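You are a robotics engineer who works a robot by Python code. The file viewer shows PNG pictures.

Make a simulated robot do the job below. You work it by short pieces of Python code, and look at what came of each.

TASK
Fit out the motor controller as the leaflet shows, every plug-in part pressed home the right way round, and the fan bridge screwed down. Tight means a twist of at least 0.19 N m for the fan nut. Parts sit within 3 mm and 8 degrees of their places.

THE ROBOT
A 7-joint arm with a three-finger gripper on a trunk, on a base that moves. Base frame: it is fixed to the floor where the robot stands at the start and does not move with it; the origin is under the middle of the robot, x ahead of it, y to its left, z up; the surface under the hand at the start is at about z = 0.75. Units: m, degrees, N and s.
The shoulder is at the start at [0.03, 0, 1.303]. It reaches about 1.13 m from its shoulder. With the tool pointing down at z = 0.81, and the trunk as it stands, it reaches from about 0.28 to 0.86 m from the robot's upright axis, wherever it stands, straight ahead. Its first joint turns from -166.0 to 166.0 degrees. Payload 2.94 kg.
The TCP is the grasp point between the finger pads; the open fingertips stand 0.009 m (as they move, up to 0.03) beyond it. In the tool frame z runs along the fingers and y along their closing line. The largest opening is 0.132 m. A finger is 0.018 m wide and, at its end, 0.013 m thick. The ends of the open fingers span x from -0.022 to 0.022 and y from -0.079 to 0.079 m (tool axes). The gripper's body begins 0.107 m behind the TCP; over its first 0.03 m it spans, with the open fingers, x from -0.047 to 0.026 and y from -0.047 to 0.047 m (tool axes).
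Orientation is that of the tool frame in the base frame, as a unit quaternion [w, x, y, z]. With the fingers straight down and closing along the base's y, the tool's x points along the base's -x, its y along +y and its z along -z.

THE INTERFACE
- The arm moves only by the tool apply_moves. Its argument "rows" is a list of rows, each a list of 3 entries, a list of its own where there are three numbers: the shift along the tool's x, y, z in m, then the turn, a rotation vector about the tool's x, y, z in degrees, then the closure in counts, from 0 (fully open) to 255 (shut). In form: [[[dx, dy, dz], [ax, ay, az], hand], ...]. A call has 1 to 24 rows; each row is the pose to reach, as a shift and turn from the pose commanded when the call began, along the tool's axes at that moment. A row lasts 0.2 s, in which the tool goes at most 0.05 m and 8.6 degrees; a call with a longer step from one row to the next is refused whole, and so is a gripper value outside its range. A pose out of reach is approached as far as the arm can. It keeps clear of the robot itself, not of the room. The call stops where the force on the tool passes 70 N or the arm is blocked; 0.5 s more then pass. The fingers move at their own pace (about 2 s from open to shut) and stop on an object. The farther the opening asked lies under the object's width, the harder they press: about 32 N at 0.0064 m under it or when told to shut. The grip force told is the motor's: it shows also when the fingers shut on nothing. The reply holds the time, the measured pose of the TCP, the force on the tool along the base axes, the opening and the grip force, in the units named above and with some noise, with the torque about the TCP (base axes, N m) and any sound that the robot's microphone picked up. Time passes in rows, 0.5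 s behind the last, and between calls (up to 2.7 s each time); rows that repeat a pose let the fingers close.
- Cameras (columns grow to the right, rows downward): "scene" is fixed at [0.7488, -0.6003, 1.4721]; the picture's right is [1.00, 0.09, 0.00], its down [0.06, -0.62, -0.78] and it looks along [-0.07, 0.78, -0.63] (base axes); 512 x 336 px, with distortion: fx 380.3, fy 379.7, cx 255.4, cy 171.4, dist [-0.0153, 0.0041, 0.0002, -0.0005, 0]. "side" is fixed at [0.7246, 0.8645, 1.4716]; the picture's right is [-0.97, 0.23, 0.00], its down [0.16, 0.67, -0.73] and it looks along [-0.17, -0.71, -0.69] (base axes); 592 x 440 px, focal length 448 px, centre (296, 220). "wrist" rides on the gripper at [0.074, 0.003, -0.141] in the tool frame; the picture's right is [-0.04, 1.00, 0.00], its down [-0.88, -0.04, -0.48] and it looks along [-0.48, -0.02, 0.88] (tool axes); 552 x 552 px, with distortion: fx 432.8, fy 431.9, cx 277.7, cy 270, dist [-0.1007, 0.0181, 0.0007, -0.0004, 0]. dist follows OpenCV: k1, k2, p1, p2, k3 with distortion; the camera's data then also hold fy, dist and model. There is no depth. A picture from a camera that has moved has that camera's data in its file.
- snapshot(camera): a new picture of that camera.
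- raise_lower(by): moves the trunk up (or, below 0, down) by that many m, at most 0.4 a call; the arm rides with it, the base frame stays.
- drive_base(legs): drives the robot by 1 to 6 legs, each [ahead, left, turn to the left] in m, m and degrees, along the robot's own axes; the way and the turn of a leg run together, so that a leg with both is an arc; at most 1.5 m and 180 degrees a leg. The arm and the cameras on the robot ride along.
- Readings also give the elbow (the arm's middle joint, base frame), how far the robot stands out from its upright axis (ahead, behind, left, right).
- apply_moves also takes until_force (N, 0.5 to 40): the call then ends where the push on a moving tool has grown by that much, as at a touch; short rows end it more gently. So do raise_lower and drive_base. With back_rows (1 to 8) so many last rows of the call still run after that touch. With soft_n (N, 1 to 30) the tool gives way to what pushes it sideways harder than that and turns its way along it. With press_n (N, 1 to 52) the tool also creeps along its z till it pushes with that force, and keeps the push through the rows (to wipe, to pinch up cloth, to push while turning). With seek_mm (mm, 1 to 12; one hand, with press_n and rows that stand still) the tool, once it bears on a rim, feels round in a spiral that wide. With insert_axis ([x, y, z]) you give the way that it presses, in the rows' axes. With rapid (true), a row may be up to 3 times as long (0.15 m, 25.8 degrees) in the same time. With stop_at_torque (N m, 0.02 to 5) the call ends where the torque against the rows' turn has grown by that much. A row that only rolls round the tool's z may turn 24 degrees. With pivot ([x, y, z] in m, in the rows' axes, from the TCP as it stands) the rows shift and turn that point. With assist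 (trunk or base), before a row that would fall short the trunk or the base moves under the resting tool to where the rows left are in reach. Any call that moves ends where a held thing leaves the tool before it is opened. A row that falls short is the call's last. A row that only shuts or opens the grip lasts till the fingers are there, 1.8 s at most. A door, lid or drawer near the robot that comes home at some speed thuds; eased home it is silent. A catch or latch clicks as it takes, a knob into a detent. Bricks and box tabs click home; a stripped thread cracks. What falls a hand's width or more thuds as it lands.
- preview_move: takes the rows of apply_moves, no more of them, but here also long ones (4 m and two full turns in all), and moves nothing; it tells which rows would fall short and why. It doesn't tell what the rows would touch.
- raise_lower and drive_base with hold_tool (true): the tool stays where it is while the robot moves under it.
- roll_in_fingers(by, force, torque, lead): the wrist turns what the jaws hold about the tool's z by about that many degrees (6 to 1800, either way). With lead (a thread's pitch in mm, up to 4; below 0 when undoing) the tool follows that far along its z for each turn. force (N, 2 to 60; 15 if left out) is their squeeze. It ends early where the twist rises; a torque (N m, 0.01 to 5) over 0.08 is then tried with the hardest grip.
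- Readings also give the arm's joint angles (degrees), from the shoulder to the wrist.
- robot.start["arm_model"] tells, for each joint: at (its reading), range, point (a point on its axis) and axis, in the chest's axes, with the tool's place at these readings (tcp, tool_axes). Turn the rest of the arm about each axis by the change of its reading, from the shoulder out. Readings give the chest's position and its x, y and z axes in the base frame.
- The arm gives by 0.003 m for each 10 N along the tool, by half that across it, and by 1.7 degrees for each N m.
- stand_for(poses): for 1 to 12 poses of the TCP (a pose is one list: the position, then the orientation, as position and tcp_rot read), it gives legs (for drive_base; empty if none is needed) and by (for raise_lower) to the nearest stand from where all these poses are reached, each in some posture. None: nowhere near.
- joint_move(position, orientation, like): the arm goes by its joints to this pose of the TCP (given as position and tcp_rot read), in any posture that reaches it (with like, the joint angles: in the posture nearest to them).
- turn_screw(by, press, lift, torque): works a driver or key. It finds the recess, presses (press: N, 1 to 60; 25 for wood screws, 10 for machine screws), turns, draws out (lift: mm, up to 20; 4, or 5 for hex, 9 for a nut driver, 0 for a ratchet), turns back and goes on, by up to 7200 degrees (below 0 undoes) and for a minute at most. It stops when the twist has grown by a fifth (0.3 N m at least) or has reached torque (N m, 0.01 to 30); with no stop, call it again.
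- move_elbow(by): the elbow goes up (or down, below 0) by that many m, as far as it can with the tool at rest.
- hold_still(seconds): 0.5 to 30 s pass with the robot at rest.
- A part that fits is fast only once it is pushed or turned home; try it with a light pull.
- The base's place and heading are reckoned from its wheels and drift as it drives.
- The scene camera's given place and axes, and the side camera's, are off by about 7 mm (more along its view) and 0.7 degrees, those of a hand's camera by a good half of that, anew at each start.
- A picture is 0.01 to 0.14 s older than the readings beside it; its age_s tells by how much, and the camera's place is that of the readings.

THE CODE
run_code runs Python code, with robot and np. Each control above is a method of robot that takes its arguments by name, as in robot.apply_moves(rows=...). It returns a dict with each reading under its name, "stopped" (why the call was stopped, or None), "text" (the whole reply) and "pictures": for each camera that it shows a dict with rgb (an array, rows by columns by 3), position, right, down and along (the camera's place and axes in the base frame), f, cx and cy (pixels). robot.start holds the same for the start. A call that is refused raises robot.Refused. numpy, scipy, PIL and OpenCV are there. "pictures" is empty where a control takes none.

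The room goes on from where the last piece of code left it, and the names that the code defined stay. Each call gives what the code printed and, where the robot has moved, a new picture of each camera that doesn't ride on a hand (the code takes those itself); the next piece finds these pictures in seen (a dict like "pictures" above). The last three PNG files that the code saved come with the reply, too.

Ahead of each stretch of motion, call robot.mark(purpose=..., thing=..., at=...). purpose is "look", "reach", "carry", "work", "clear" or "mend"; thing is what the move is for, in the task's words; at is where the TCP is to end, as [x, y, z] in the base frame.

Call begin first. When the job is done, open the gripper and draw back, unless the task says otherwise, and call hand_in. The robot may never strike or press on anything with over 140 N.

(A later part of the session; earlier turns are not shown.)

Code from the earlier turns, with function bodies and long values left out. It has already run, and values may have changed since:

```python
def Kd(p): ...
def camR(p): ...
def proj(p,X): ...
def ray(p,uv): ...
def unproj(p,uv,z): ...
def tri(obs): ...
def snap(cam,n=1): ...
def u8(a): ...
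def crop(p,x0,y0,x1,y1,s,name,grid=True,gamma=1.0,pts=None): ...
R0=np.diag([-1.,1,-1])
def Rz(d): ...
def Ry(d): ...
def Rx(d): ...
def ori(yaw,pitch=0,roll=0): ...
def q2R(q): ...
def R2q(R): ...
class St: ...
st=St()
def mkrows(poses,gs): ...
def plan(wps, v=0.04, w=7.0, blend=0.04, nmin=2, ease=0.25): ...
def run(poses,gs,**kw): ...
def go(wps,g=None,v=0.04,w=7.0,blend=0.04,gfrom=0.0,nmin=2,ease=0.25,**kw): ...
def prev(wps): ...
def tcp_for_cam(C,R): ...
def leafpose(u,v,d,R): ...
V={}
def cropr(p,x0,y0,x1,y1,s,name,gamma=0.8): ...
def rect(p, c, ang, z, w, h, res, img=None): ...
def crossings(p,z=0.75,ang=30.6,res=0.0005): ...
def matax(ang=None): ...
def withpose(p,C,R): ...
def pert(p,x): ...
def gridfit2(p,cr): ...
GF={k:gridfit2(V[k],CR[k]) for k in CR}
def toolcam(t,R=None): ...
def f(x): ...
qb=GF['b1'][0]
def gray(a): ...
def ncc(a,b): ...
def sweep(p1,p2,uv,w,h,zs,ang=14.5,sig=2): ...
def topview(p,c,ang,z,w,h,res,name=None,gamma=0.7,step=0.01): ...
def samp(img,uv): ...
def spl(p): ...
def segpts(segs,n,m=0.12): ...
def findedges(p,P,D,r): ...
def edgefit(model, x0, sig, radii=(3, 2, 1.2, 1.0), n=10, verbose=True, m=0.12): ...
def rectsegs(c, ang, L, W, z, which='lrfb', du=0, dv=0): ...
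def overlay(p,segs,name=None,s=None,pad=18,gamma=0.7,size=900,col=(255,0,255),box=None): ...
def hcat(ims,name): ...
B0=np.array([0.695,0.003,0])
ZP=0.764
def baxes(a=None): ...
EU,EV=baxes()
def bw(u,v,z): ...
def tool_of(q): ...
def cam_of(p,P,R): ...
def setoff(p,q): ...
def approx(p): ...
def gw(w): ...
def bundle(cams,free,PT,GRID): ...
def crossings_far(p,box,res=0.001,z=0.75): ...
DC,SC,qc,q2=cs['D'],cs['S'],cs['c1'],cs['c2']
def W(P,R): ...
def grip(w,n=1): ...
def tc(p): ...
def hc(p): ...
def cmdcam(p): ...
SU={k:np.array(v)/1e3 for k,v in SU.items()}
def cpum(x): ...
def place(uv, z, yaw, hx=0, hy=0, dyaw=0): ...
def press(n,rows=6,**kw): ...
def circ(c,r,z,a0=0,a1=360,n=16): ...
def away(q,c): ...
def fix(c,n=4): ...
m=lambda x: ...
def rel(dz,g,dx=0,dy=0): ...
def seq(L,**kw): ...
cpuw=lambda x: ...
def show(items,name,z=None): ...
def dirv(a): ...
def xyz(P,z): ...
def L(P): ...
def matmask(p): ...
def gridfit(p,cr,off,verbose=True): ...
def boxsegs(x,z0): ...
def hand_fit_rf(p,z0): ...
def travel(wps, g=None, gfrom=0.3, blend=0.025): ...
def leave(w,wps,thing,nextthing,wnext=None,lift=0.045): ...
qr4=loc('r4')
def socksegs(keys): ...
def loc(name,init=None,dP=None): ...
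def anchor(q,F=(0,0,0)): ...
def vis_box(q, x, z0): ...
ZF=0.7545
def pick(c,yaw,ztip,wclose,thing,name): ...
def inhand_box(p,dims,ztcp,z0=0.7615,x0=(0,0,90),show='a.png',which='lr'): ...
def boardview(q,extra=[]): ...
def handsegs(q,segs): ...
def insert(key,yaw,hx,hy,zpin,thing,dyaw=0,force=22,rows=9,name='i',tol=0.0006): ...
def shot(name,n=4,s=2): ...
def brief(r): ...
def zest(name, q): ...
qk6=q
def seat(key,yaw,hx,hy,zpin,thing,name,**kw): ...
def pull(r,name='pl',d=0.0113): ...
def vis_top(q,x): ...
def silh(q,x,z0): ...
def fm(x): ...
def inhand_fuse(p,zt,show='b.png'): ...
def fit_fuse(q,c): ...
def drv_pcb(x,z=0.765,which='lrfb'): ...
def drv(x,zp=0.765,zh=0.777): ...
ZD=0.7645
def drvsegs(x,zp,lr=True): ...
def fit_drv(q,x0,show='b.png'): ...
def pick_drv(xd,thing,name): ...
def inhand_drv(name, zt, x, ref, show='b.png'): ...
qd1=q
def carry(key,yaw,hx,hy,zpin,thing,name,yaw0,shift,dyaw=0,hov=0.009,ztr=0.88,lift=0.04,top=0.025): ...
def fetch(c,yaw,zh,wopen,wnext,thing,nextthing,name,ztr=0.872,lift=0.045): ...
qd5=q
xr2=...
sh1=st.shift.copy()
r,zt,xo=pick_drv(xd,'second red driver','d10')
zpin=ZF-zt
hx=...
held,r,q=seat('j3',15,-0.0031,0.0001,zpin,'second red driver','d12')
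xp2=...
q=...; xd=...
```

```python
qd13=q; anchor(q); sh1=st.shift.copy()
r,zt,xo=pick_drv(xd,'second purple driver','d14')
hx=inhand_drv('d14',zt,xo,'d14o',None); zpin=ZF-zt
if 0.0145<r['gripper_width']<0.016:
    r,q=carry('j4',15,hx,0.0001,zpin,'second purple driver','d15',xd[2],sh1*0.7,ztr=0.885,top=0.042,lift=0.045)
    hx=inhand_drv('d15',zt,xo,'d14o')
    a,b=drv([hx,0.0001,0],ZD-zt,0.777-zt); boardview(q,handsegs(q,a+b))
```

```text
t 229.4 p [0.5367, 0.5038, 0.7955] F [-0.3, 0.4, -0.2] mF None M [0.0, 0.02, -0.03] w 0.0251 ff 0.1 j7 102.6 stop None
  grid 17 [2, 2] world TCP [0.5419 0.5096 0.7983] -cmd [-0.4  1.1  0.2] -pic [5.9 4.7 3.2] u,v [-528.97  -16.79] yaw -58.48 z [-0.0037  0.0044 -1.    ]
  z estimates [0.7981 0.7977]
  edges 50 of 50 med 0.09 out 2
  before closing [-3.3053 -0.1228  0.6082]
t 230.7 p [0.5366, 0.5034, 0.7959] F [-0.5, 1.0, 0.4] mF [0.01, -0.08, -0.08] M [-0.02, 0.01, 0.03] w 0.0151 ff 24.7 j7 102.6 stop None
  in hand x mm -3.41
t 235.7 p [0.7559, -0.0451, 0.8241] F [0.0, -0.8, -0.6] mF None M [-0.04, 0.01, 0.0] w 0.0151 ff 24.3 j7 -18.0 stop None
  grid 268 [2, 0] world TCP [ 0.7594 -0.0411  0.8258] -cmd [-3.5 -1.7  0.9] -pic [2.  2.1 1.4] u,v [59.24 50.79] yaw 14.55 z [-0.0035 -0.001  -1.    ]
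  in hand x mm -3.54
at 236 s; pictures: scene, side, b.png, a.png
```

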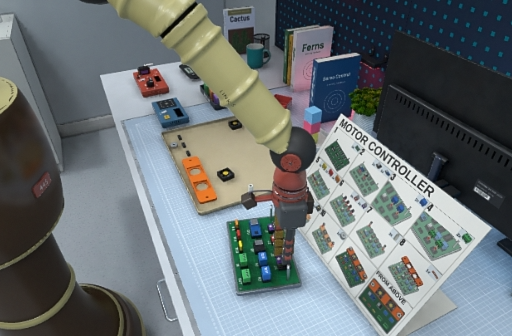

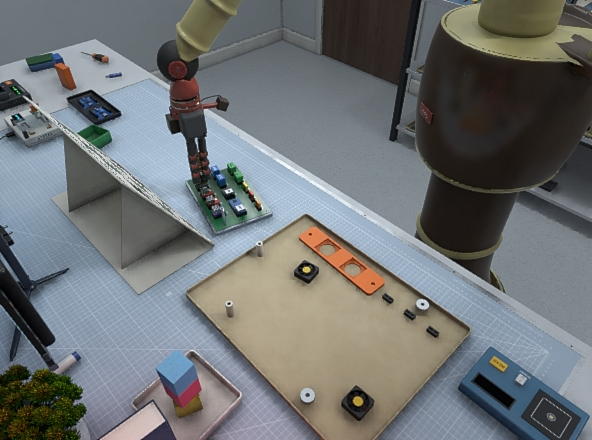

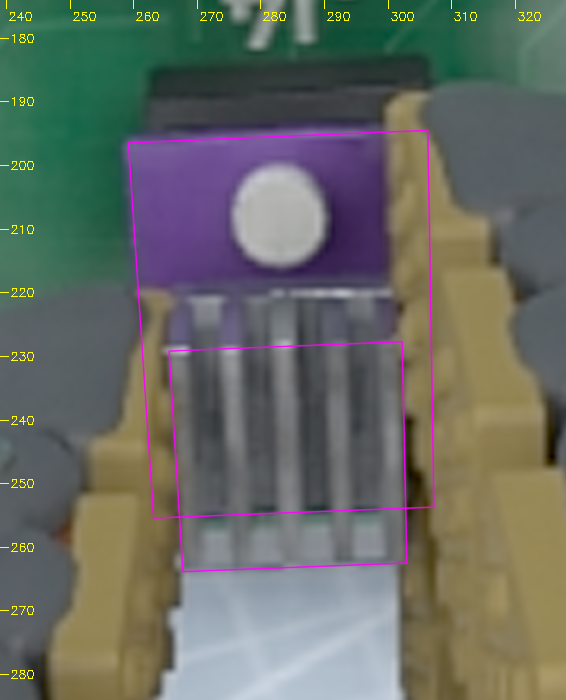

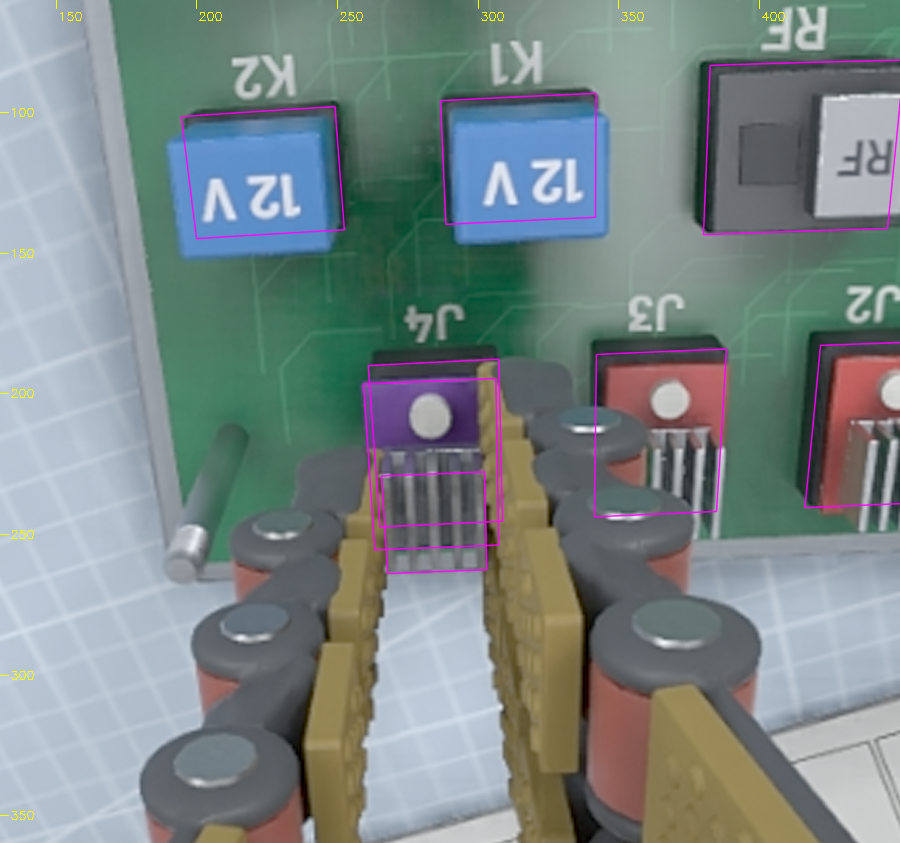

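```python
qd15=q; anchor(q)
held,r,q=seat('j4',15,-0.0036,0.0001,zpin,'second purple driver','d16')
boardview(q)
Q=lambda k:GF[k][0]
pl=[qb,qr4,Q('d3'),Q('d4p')]; pr=[qb,Q('k3'),Q('k8'),Q('k9p'),Q('d15'),Q('d16p')]
xL=edgefit(lambda x:[(qq,circ(x[:2],x[2],x[3],n=10)) for qq in pl],[0.7201,0.1059,0.0022,0.8155],[.001,.001,.0005,.002],n=2,m=0.25,radii=(2,1.2,1)); print(xL)
xR=edgefit(lambda x:[(qq,circ(x[:2],x[2],x[3],n=10)) for qq in pr],[0.7689,-0.0758,0.0022,0.8155],[.001,.001,.0005,.002],n=2,m=0.25,radii=(2,1.2,1)); print(xR)
def postsegs(x): return circ(x[:2],x[2],x[3],n=10)+circ(x[:2],0.003,ZP,n=10)
hcat([overlay(qq,postsegs(xL),size=430,pad=6,gamma=0.7) for qq in pl],'b.png')
hcat([overlay(qq,postsegs(xR),size=430,pad=6,gamma=0.7) for qq in pr[1:]],'c.png')
```

```text
t 236.8 p [0.7595, -0.0431, 0.8149] F [-0.3, 0.5, 0.6] mF None M [0.01, 0.03, -0.02] w 0.0151 ff 24.6 j7 -18.4 stop None
  grid 241 [2, 0] world TCP [ 0.7624 -0.0392  0.8174] -cmd [-0.7  0.1  0.4] -pic [1.9 3.1 3. ] u,v [58.22 54.18] yaw 15.06 z [-0.0056 -0.0006 -1.    ]
  pin error mm [-0.96  0.07]
t 238.8 p [0.7597, -0.0425, 0.8081] F [-8.8, 1.7, 21.9] mF [-5.23, 2.31, 16.14] M [0.04, 0.25, -0.03] w 0.0151 ff 24.2 j7 -18.3 stop None
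    heard: snap
  grid 224 [2, 0] world TCP [ 0.7638 -0.0389  0.8096] -cmd [4.1 3.6 1.5] -pic [2.3 2.6 2.8] u,v [58.3  55.57] yaw 15.02 z [-0.0091 -0.0005 -1.    ]
  pin tips below socket top (if no slip): 6.3 mm
t 239.9 p [0.7595, -0.0425, 0.8082] F [0.7, 1.9, -2.2] mF [-0.24, 1.93, -1.88] M [0.02, -0.07, 0.02] w 0.0151 ff 24.6 j7 -18.4 stop None
  grid 224 [2, 0] world TCP [ 0.7636 -0.0389  0.8097] -cmd [ 3.9  3.6 -9.7] -pic [1.7 2.7 1.8] u,v [58.2  55.39] yaw 15.04 z [-0.0041 -0.0005 -1.    ]
held True
  edges 67 of 80 med 0.25 out 5
[0.7202 0.1062 0.0026 0.8159]
  edges 109 of 120 med 0.37 out 24
[ 0.7687 -0.0761  0.0024  0.8162]
at 240 s; pictures: scene, side, a.png, b.png, c.png
```

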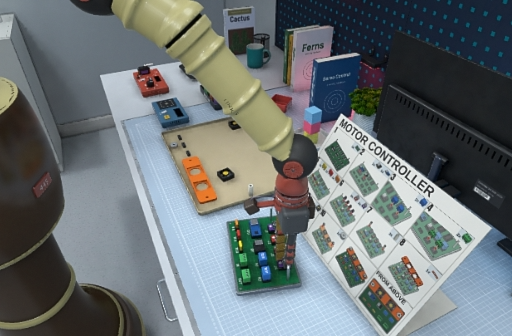

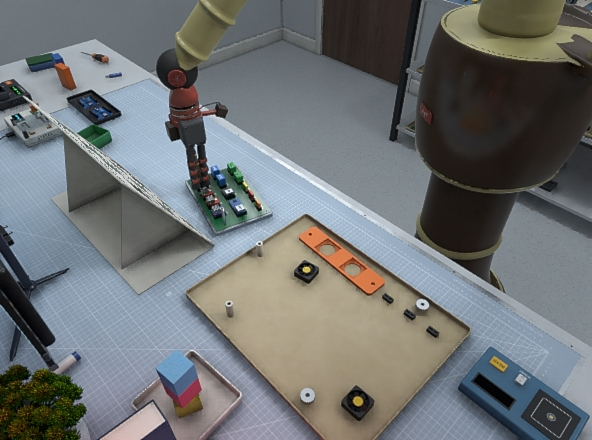

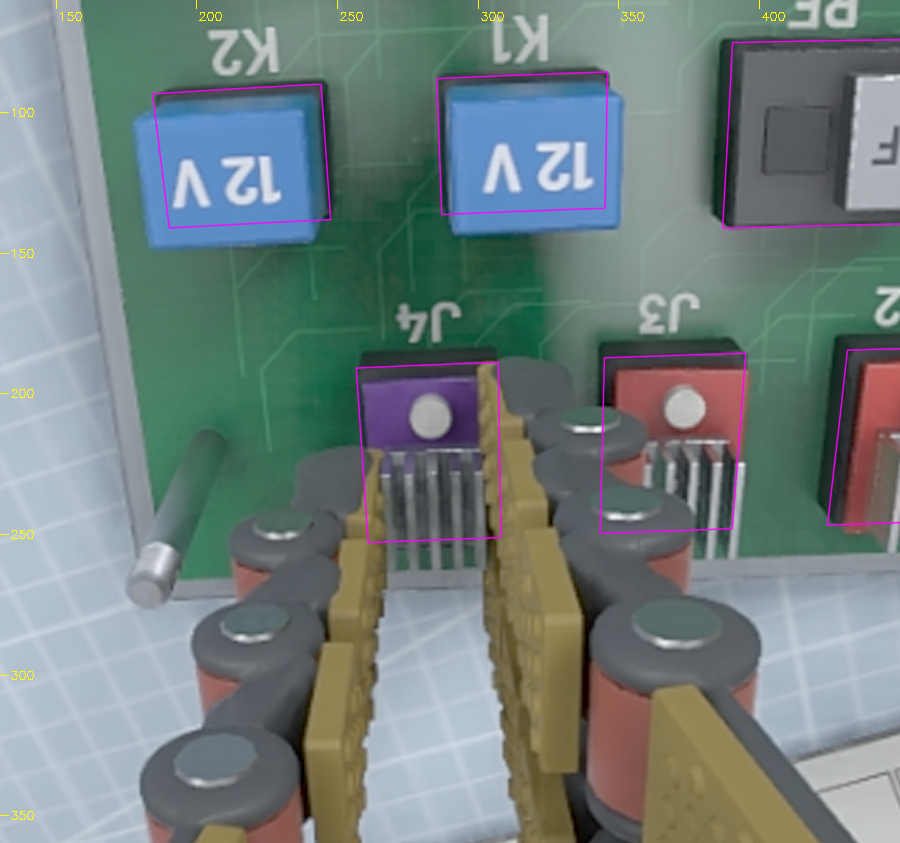

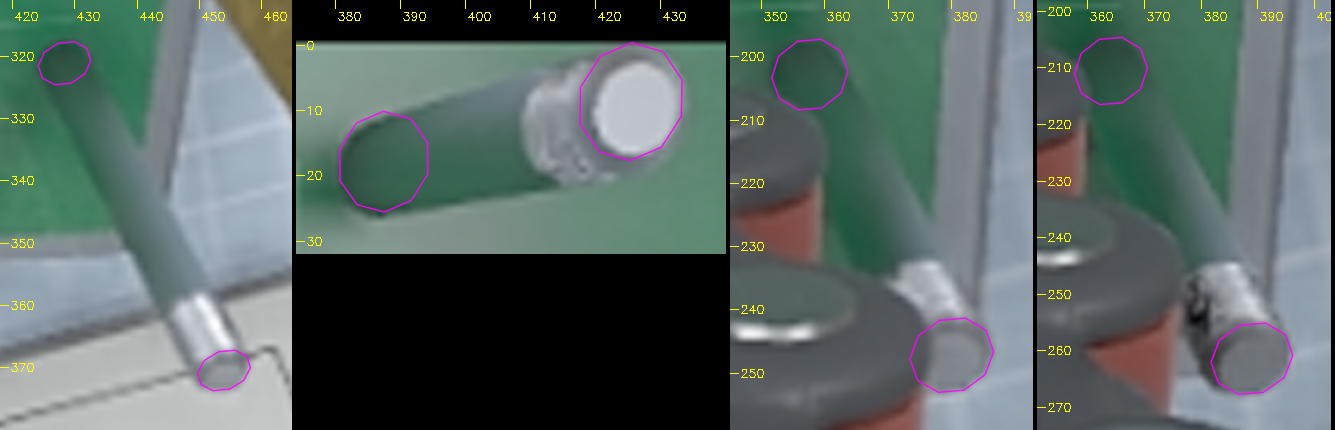

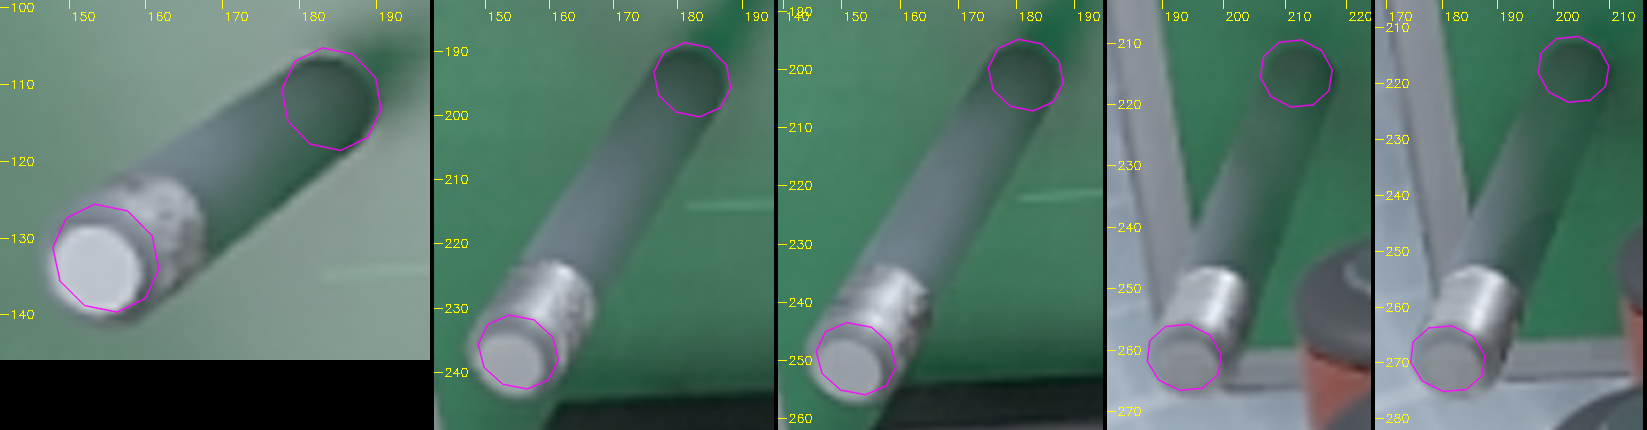

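```python
PR,e=tri([(Q('k3'),(153.0,134.2)),(Q('k8'),(154.3,238.2)),(Q('k9p'),(152.1,250.7)),(Q('d15'),(193.7,261.5)),(Q('d16p'),(181.3,270.3)),(qb,(142.3,383.8))]); print(PR,e)
PL,e=tri([(qr4,(426.3,9.5)),(Q('d3'),(380.3,247.5)),(Q('d4p'),(389.0,261.3)),(qb,(453.3,370.5))]); print(PL,e)
print([( (P-B0)@EU,(P-B0)@EV) for P in (PL,PR)],np.linalg.norm(PL-PR))
spa=np.array([0.6566,0.2084,0.7895])
q=fetch(spa,15,0.835,0.021,0.026,'second purple driver','spacer','s1',ztr=0.88,lift=0.055)
def fit_sp(q,c,z,show='b.png',sz=0.00001):
    x=edgefit(lambda x:[(q,circ(x[:2],0.007,x[2],n=14))],[c[0],c[1],z],[.003,.003,sz],n=2,m=0.25,radii=(5,3,1.5,1)); print(x)
    if show: overlay(q,circ(x[:2],0.007,x[2])+circ(x[:2],0.007,x[2]-0.035),show,size=600,pad=20)
    return x
xs=fit_sp(q,spa,0.7895)
```

```text
[ 0.7689 -0.0757  0.8163] [array([ 1. , -0.5]), array([ 0.2, -0.4]), array([-0.4,  0. ]), array([0.6, 0.3]), array([ 0.6, -0.3]), array([-0.3,  0.6])]
[0.7205 0.1062 0.8156] [array([-0.3, -0.7]), array([-0.6,  0. ]), array([-0.4,  0.4]), array([ 0.3, -0. ])]
[(np.float64(-0.09313063389702964), np.float64(0.05132881310242282)), (np.float64(0.09514064008270191), np.float64(0.050975981818763234))] 0.1882729655724502
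t 241.1 p [0.7596, -0.0441, 0.8086] F [0.2, 0.6, 0.5] mF [0.72, 0.65, -1.18] M [-0.03, 0.03, -0.02] w 0.021 ff 0.0 j7 -18.4 stop None
t 243.9 p [0.6525, 0.2034, 0.8322] F [0.4, 0.0, -0.4] mF None M [-0.05, 0.01, 0.0] w 0.0259 ff 0.0 j7 3.5 stop None
  grid 226 [2, 0] world TCP [0.6555 0.2079 0.8353] -cmd [-1.1 -0.5  0.3] -pic [4.1 3.5 2.5] u,v [-208.12   14.91] yaw 14.99 z [-0.0015 -0.0037 -1.    ]
  edges 28 of 28 med 0.24 out 0
[0.6566 0.2081 0.7895]
at 244 s; pictures: scene, side, w.png, b.png
```

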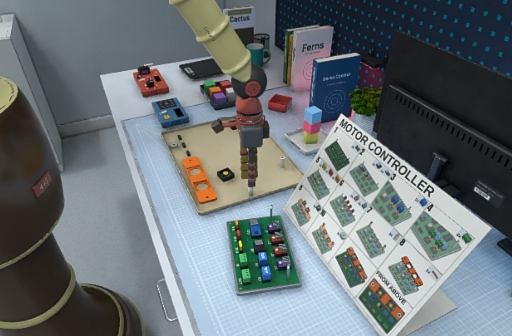

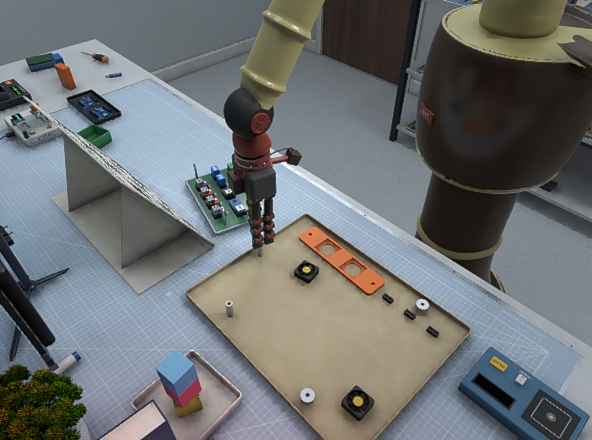

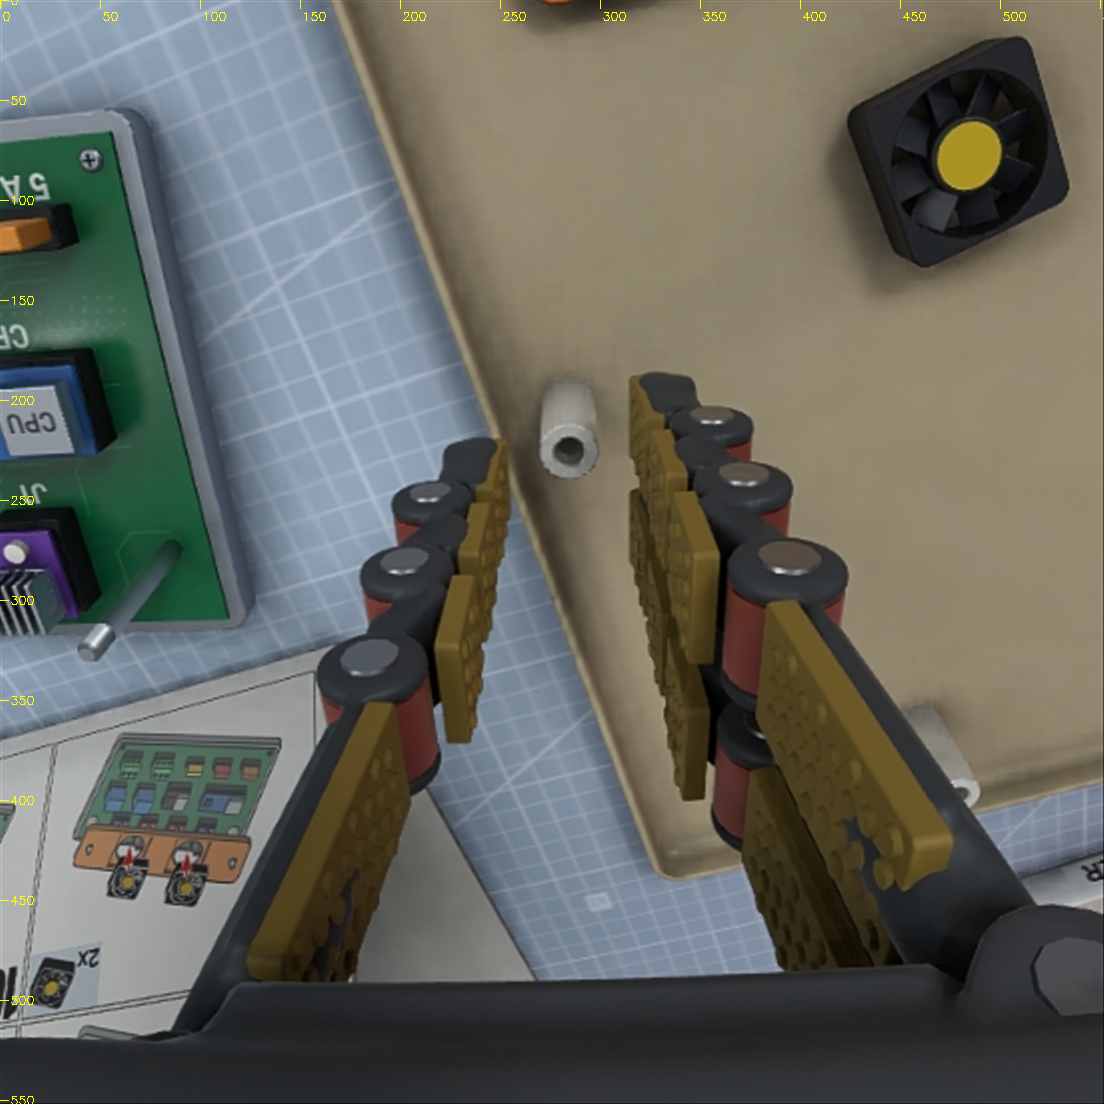

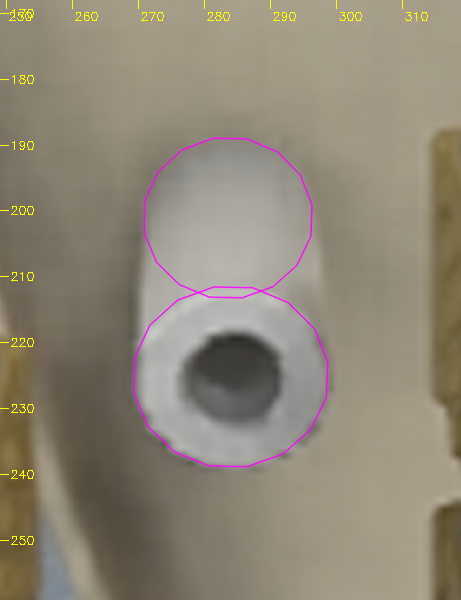

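```python
qs1=q; anchor(q); sh1=st.shift.copy()
c=xyz(xs,0)-Rz(15)@[0,0.0006,0]
r,q=pick(c,15,0.7755,0.007,'spacer','s2')
zt=tool_of(q)[0][2] if len(GF['s2'][1])>100 else zest('s2',q)
def inhand_sp(name,zt,show='b.png',zs=0.7895):
    q=hc(V[name])
    x=edgefit(lambda x:[(q,circ(x[:2],x[2],zs-zt,n=12))],[0,0.0006,0.0036],[.002,.002,.0004],n=2,m=0.25,radii=(4,2,1,1))
    xb=edgefit(lambda y:[(q,circ(y[:2],0.007,zs-zt-0.035,115,245,6))],[x[0],x[1]],[.002,.002],n=2,m=0.25,radii=(3,2,1,1))
    print('  in hand top',np.round(x*1e3,2),'bottom',np.round(xb*1e3,2))
    if show: overlay(q,circ(x[:2],0.007,zs-zt)+circ(x[:2],x[2],zs-zt)+circ(x[:2],0.007,zs-zt-0.035),show,size=700,pad=20)
    return x
xh=inhand_sp('s2',zt)
SU['pL']=np.array([(PL-B0)@EU,(PL-B0)@EV]); SU['pR']=np.array([(PR-B0)@EU,(PR-B0)@EV])
SU['pL']=np.array([-0.0930,0.0512]); SU['pR']=np.array([0.0951,0.0511]); ZPOST=0.816
SOCKS=[k for k in SU if k[0]!='p']
def boardview(q,extra=[],name='a.png'): overlay(q,socksegs(SOCKS)+extra,name,box=(130,60,450,360),size=900,gamma=0.6)
def carry_to(uv,z,yaw,hx,hy,thing,name,yaw0,shift,ztr,lift=0.05,zend=None):
    st.p=st.p-shift
    a=place(uv,z,yaw,hx,hy); P0=st.p.copy()
    robot.mark(purpose='carry',thing=thing,at=L(xyz(a[0],zend or z)))
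    w=[(P0+[0,0,lift],st.R.copy())]
    for t,s in ((0.12,0.1),(0.5,0.5),(0.9,0.95)): w.append((xyz(P0+t*(a[0]-P0),ztr)-[0.03*(t==0.5),0,0],ori(yaw0+s*(yaw-yaw0))))
    w+=[(xyz(a[0],(z+ztr)/2),a[1]),a]
    r=travel(w); st.yaw=yaw; p=shot(name,s=0); q=loc(name,dP=np.array([0.0033,0.003,0.0022])); return r,q
zb=ZF-zt
if 0.011<r['gripper_width']<0.0145:
    r,q=carry_to(SU['pR'],ZPOST-zb+0.009,15,xh[0],xh[1],'spacer','s3',15,sh1*0.5,0.90,zend=ZP-zb)
    xh=inhand_sp('s3',zt,'c.png')
    boardview(q,circ(bw(*SU['pR'],0),0.003,ZPOST)+circ(bw(*SU['pR'],0),0.003,ZP))
```

```text
t 245.6 p [0.6542, 0.2042, 0.805] F [-0.1, -0.1, -0.8] mF None M [-0.01, 0.0, 0.02] w 0.0259 ff 0.0 j7 2.5 stop None
t 247.4 p [0.6544, 0.2037, 0.8051] F [-0.4, 0.2, 0.1] mF [0.07, -0.07, -0.02] M [-0.03, 0.0, 0.06] w 0.0138 ff 22.5 j7 2.8 stop None
  grid 169 [2, 0] world TCP [0.6578 0.2081 0.8075] -cmd [1.  0.6 0.2] -pic [2.8 2.7 2.8] u,v [-207.78   17.13] yaw 15.00 z [ 0.004   0.0048 -1.    ]
  edges 24 of 24 med 0.10 out 1
  edges 12 of 12 med 0.16 out 1
  in hand top [-1.06  0.43  3.56] bottom [-1.1   0.46]
t 251.0 p [0.7646, -0.0788, 0.8755] F [0.3, -0.1, -0.3] mF None M [0.01, 0.01, -0.01] w 0.0138 ff 22.7 j7 -21.6 stop None
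  grid 561 [2, 0] world TCP [ 0.7682 -0.0755  0.8782] -cmd [-1.9  0.3  0.2] -pic [3.1 2.2 2.4] u,v [94.78 50.4 ] yaw 15.01 z [ 0.0056  0.0053 -1.    ]
  edges 24 of 24 med 0.16 out 1
  edges 12 of 12 med 0.11 out 0
  in hand top [-0.49  0.47  4.12] bottom [-1.43  0.14]
at 251 s; pictures: scene, side, b.png, c.png, a.png
```

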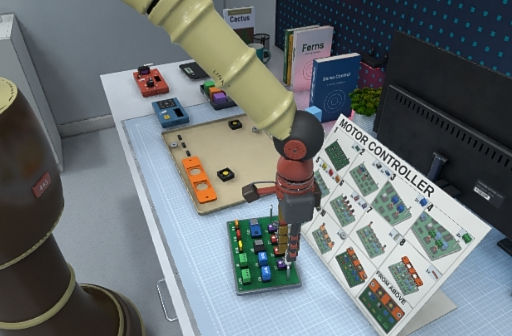

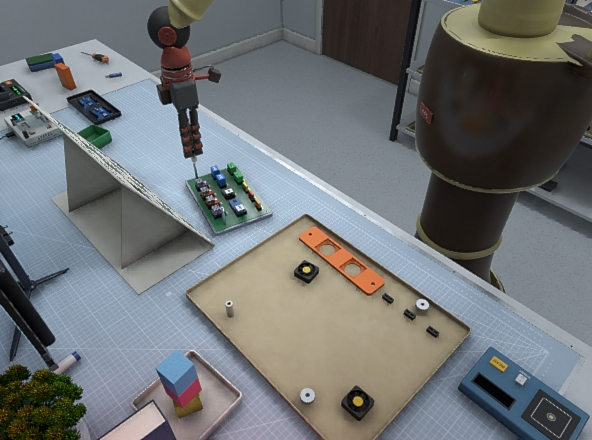

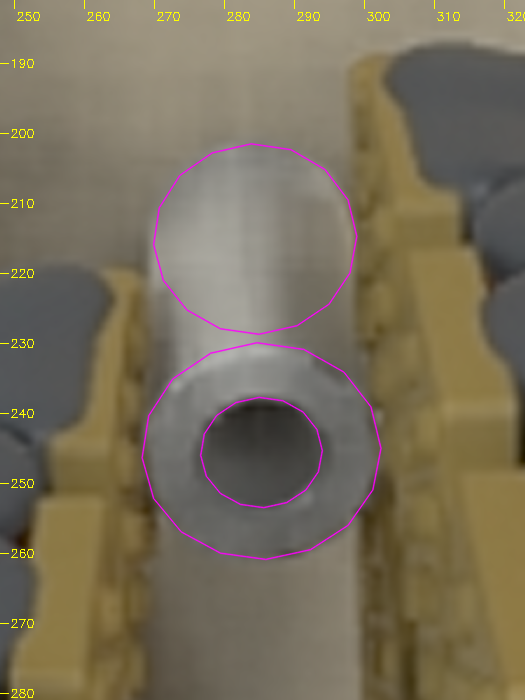

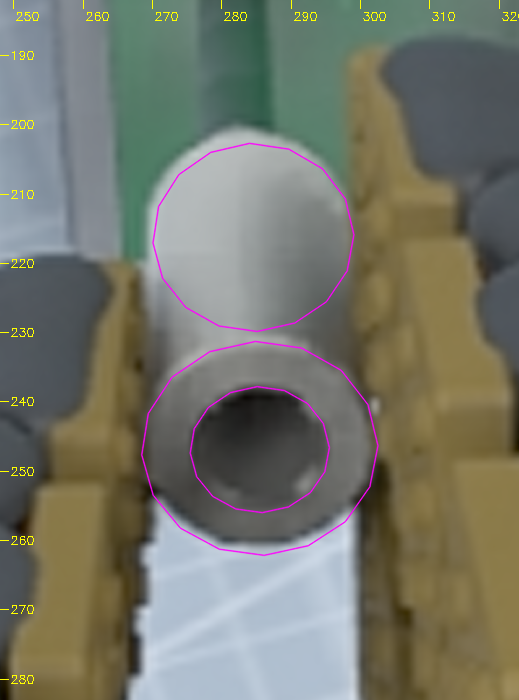

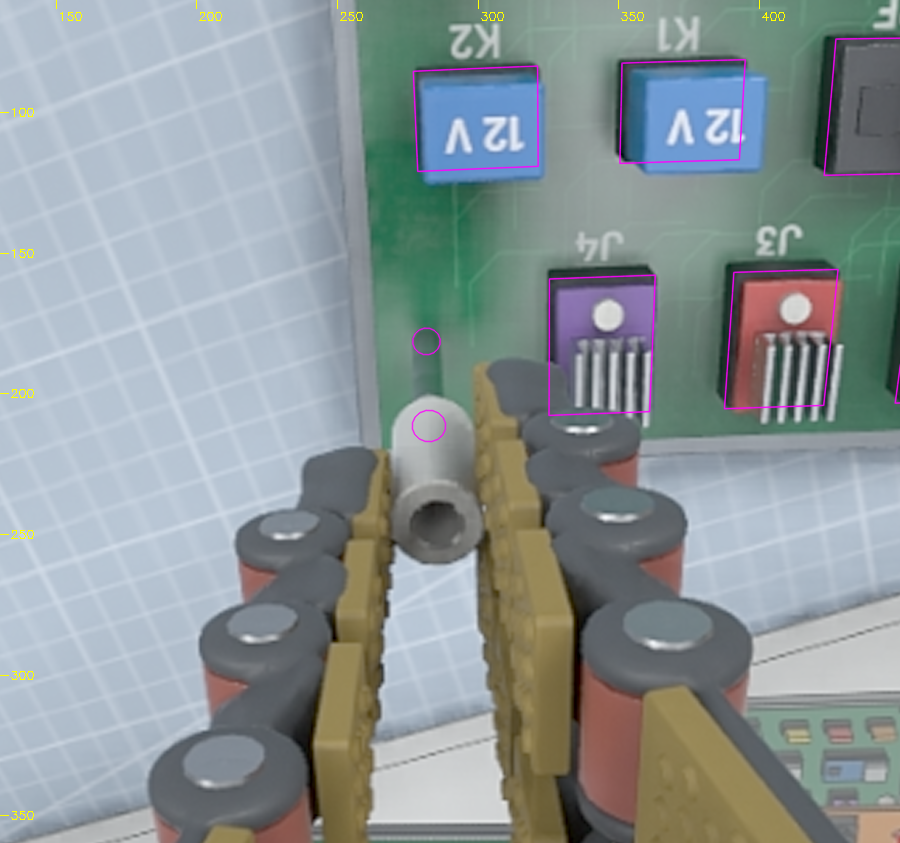

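```python
def slide_on(key,hx,hy,zb,zend,thing,name,yaw=15,force=8):
    a=place(SU[key],ZPOST-zb+0.002,yaw,hx,hy)
    robot.mark(purpose='carry',thing=thing,at=L(xyz(a[0],zend-zb)))
    go([(a[0]+[0,0,0.002],a[1]),a],v=0.004,blend=0.002)
    shot(name+'a',s=0); q=loc(name+'a'); P,R=tool_of(q)
    e=(P+R@R0.T@[hx,hy,zb]-bw(*SU[key],0))[:2]; print('  error mm',np.round(e*1e3,2))
    anchor(q)
    if np.linalg.norm(e)>0.001:
        run([(xyz(a[0],st.p[2]),a[1])],[st.g]); shot(name+'b',s=0); q=loc(name+'b'); P,R=tool_of(q)
        e=(P+R@R0.T@[hx,hy,zb]-bw(*SU[key],0))[:2]; print('  error mm',np.round(e*1e3,2))
    r=go([(xyz(a[0],st.p[2]-0.001),a[1]),(xyz(a[0],zend-zb),a[1])],v=0.005,blend=0.001,ease=0.2,until_force=force)
    shot(name,s=0); q=loc(name); print('  lower end at %.4f'%(tool_of(q)[0][2]+zb)); return r,q
anchor(q)
r,q=slide_on('pR',-0.0012,0.00035,zb,ZP,'spacer','s4')
boardview(q,circ(bw(*SU['pR'],0),0.003,ZPOST)+circ(bw(*SU['pR'],0),0.007,ZP)+circ(bw(*SU['pR'],0),0.007,ZP+0.035))
```

```text
t 252.1 p [0.7682, -0.0793, 0.8677] F [-0.6, -0.5, -0.4] mF None M [0.0, 0.03, -0.01] w 0.0138 ff 22.3 j7 -21.5 stop None
  grid 531 [2, 0] world TCP [ 0.7712 -0.0759  0.871 ] -cmd [ 0.9 -0.2  0.1] -pic [2.1 2.7 2.8] u,v [95.88 53.15] yaw 15.03 z [-0.0056  0.0045 -1.    ]
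  error mm [0.63 0.04]
t 255.1 p [0.7671, -0.0795, 0.8143] F [-2.0, -0.8, 0.8] mF None M [-0.02, 0.05, 0.0] w 0.0138 ff 22.3 j7 -20.9 stop None
  grid 344 [2, 0] world TCP [ 0.7706 -0.0756  0.8173] -cmd [0.4 0.1 0.3] -pic [1.9 3.4 2.6] u,v [95.49 52.71] yaw 15.04 z [ 0.0016 -0.0037 -1.    ]
  lower end at 0.7643
at 255 s; pictures: scene, side, a.png
```

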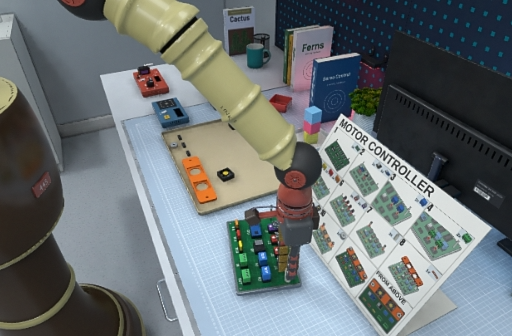

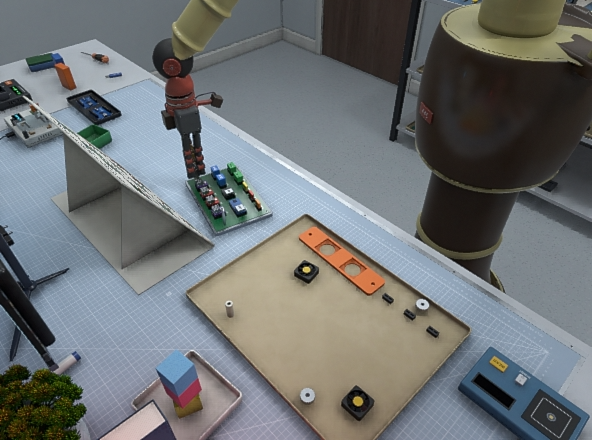

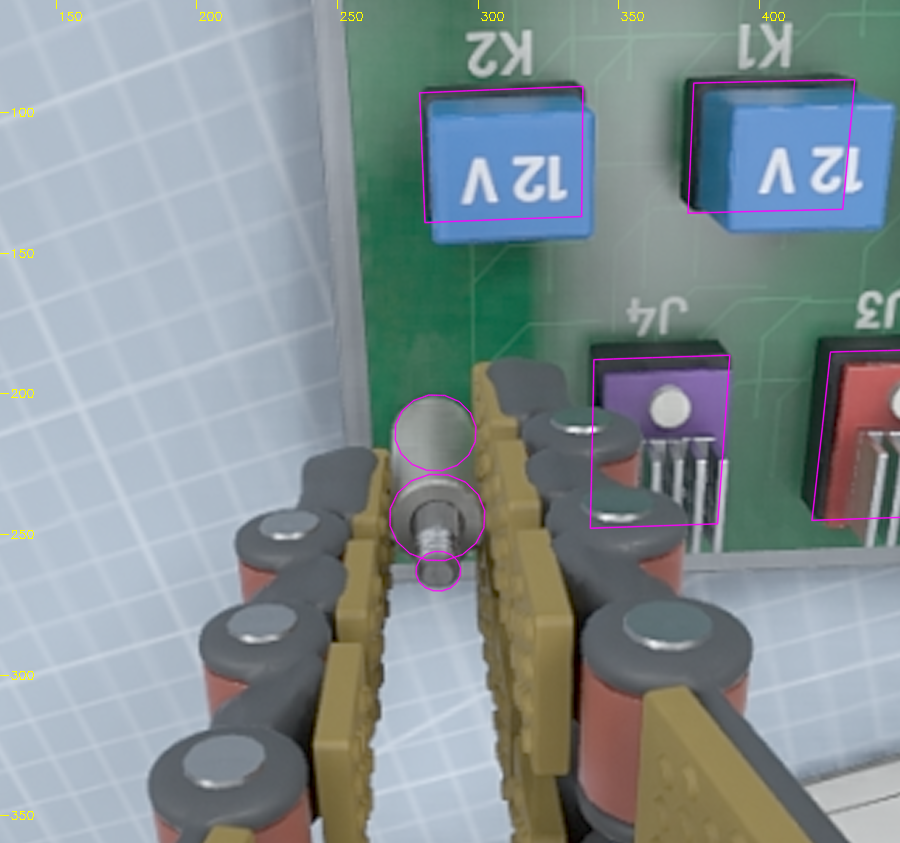

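```python
anchor(q,[-1.5,-0.5,0.5])
spb=np.array([0.7390,0.3488,0.7895])
st.p=st.p+[0.002,0.0005,0]
q=fetch(spb,15,0.835,0.021,0.026,'spacer','second spacer','s5',ztr=0.885,lift=0.055)
xs=fit_sp(q,spb,0.7895)
```

```text
t 256.3 p [0.767, -0.0801, 0.8142] F [0.5, 0.5, -0.8] mF [-0.4, -0.22, 0.79] M [0.0, 0.02, 0.01] w 0.0217 ff 0.0 j7 -20.9 stop None
t 260.8 p [0.7339, 0.344, 0.8313] F [-0.8, 0.8, 0.2] mF None M [0.0, -0.01, -0.03] w 0.0257 ff 0.1 j7 11.2 stop None
  grid 400 [2, 0] world TCP [0.738  0.3476 0.8344] -cmd [-1.  -1.2 -0.6] -pic [3.9 2.3 0.9] u,v [-321.7  130.7] yaw 15.01 z [ 0.0019  0.0003 -1.    ]
  edges 28 of 28 med 0.31 out 2
[0.7393 0.3481 0.7895]
at 261 s; pictures: scene, side, w.png, b.png
```

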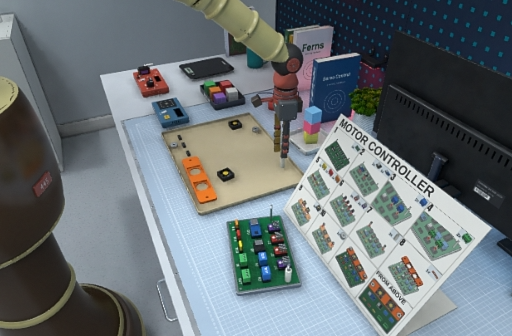

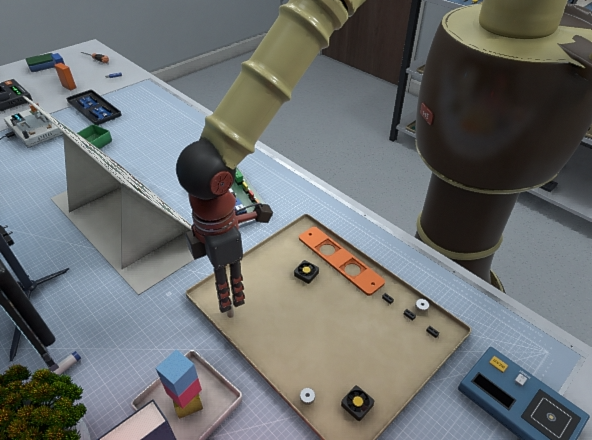

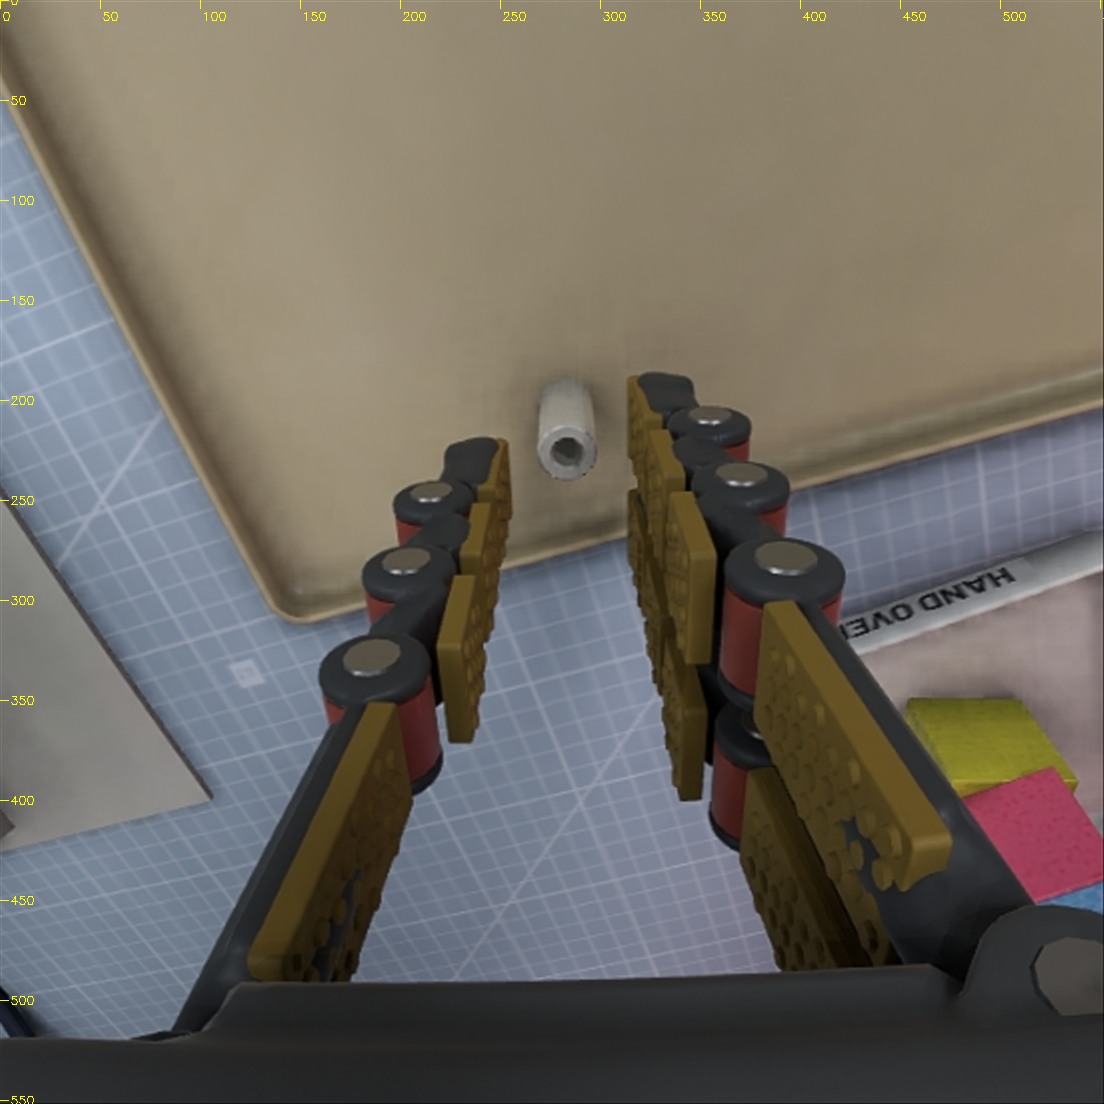

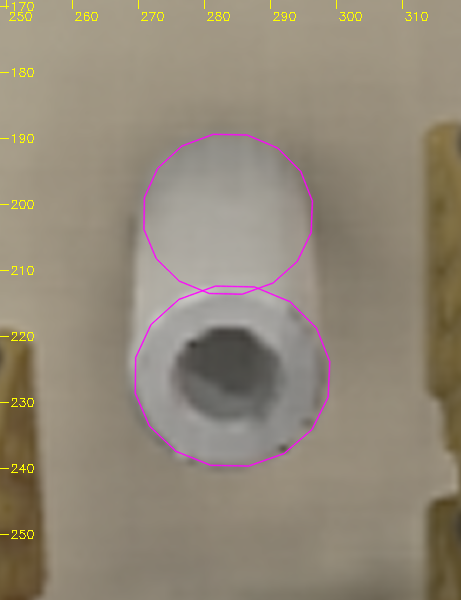

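```python
anchor(q); sh1=st.shift+[0.002,0.0005,0]
c=xyz(xs,0)-Rz(15)@[0.0006,0.0008,0]
r,q=pick(c,15,0.7755,0.007,'second spacer','s6')
zt=tool_of(q)[0][2] if len(GF['s6'][1])>100 else zest('s6',q); zb=ZF-zt
xh=inhand_sp('s6',zt)
if 0.011<r['gripper_width']<0.0148:
    r,q=carry_to(SU['pL'],ZPOST-zb+0.009,15,xh[0],xh[1],'second spacer','s7',15,sh1*0.5,0.90,zend=ZP-zb)
    xh2=inhand_sp('s7',zt,'c.png')
    boardview(q,circ(bw(*SU['pL'],0),0.003,ZPOST)+circ(bw(*SU['pL'],0),0.003,ZP))
```

```text
t 262.6 p [0.7329, 0.3438, 0.8039] F [-0.1, -0.6, 0.4] mF None M [0.02, 0.02, 0.0] w 0.0257 ff 0.2 j7 11.2 stop None
t 264.2 p [0.733, 0.3438, 0.8044] F [-0.4, -0.4, 0.6] mF [-0.14, 0.02, 0.06] M [0.02, 0.0, 0.0] w 0.0127 ff 18.8 j7 11.2 stop None
  grid 270 [2, 0] world TCP [0.738  0.3473 0.8072] -cmd [-0.9  0.2 -0.1] -pic [5.9 2.7 1.8] u,v [-321.47  130.64] yaw 15.01 z [-0.0006 -0.0021 -1.    ]
  edges 24 of 24 med 0.16 out 2
  edges 11 of 12 med 0.28 out 3
  in hand top [1.05 0.17 3.59] bottom [1.13 0.83]
t 266.9 p [0.7151, 0.1023, 0.8747] F [-0.1, 0.1, 0.8] mF None M [-0.03, -0.02, 0.02] w 0.0127 ff 18.3 j7 -6.2 stop None
  grid 287 [2, 0] world TCP [0.719  0.106  0.8765] -cmd [-0.4  0.4 -1.2] -pic [2.8 2.6 2.2] u,v [-93.28  49.82] yaw 15.01 z [-0.0018 -0.0025 -1.    ]
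  edges 23 of 24 med 0.16 out 1
  edges 12 of 12 med 0.08 out 0
  in hand top [1.28 0.37 3.77] bottom [1.02 0.71]
at 267 s; pictures: scene, side, b.png, c.png, a.png
```

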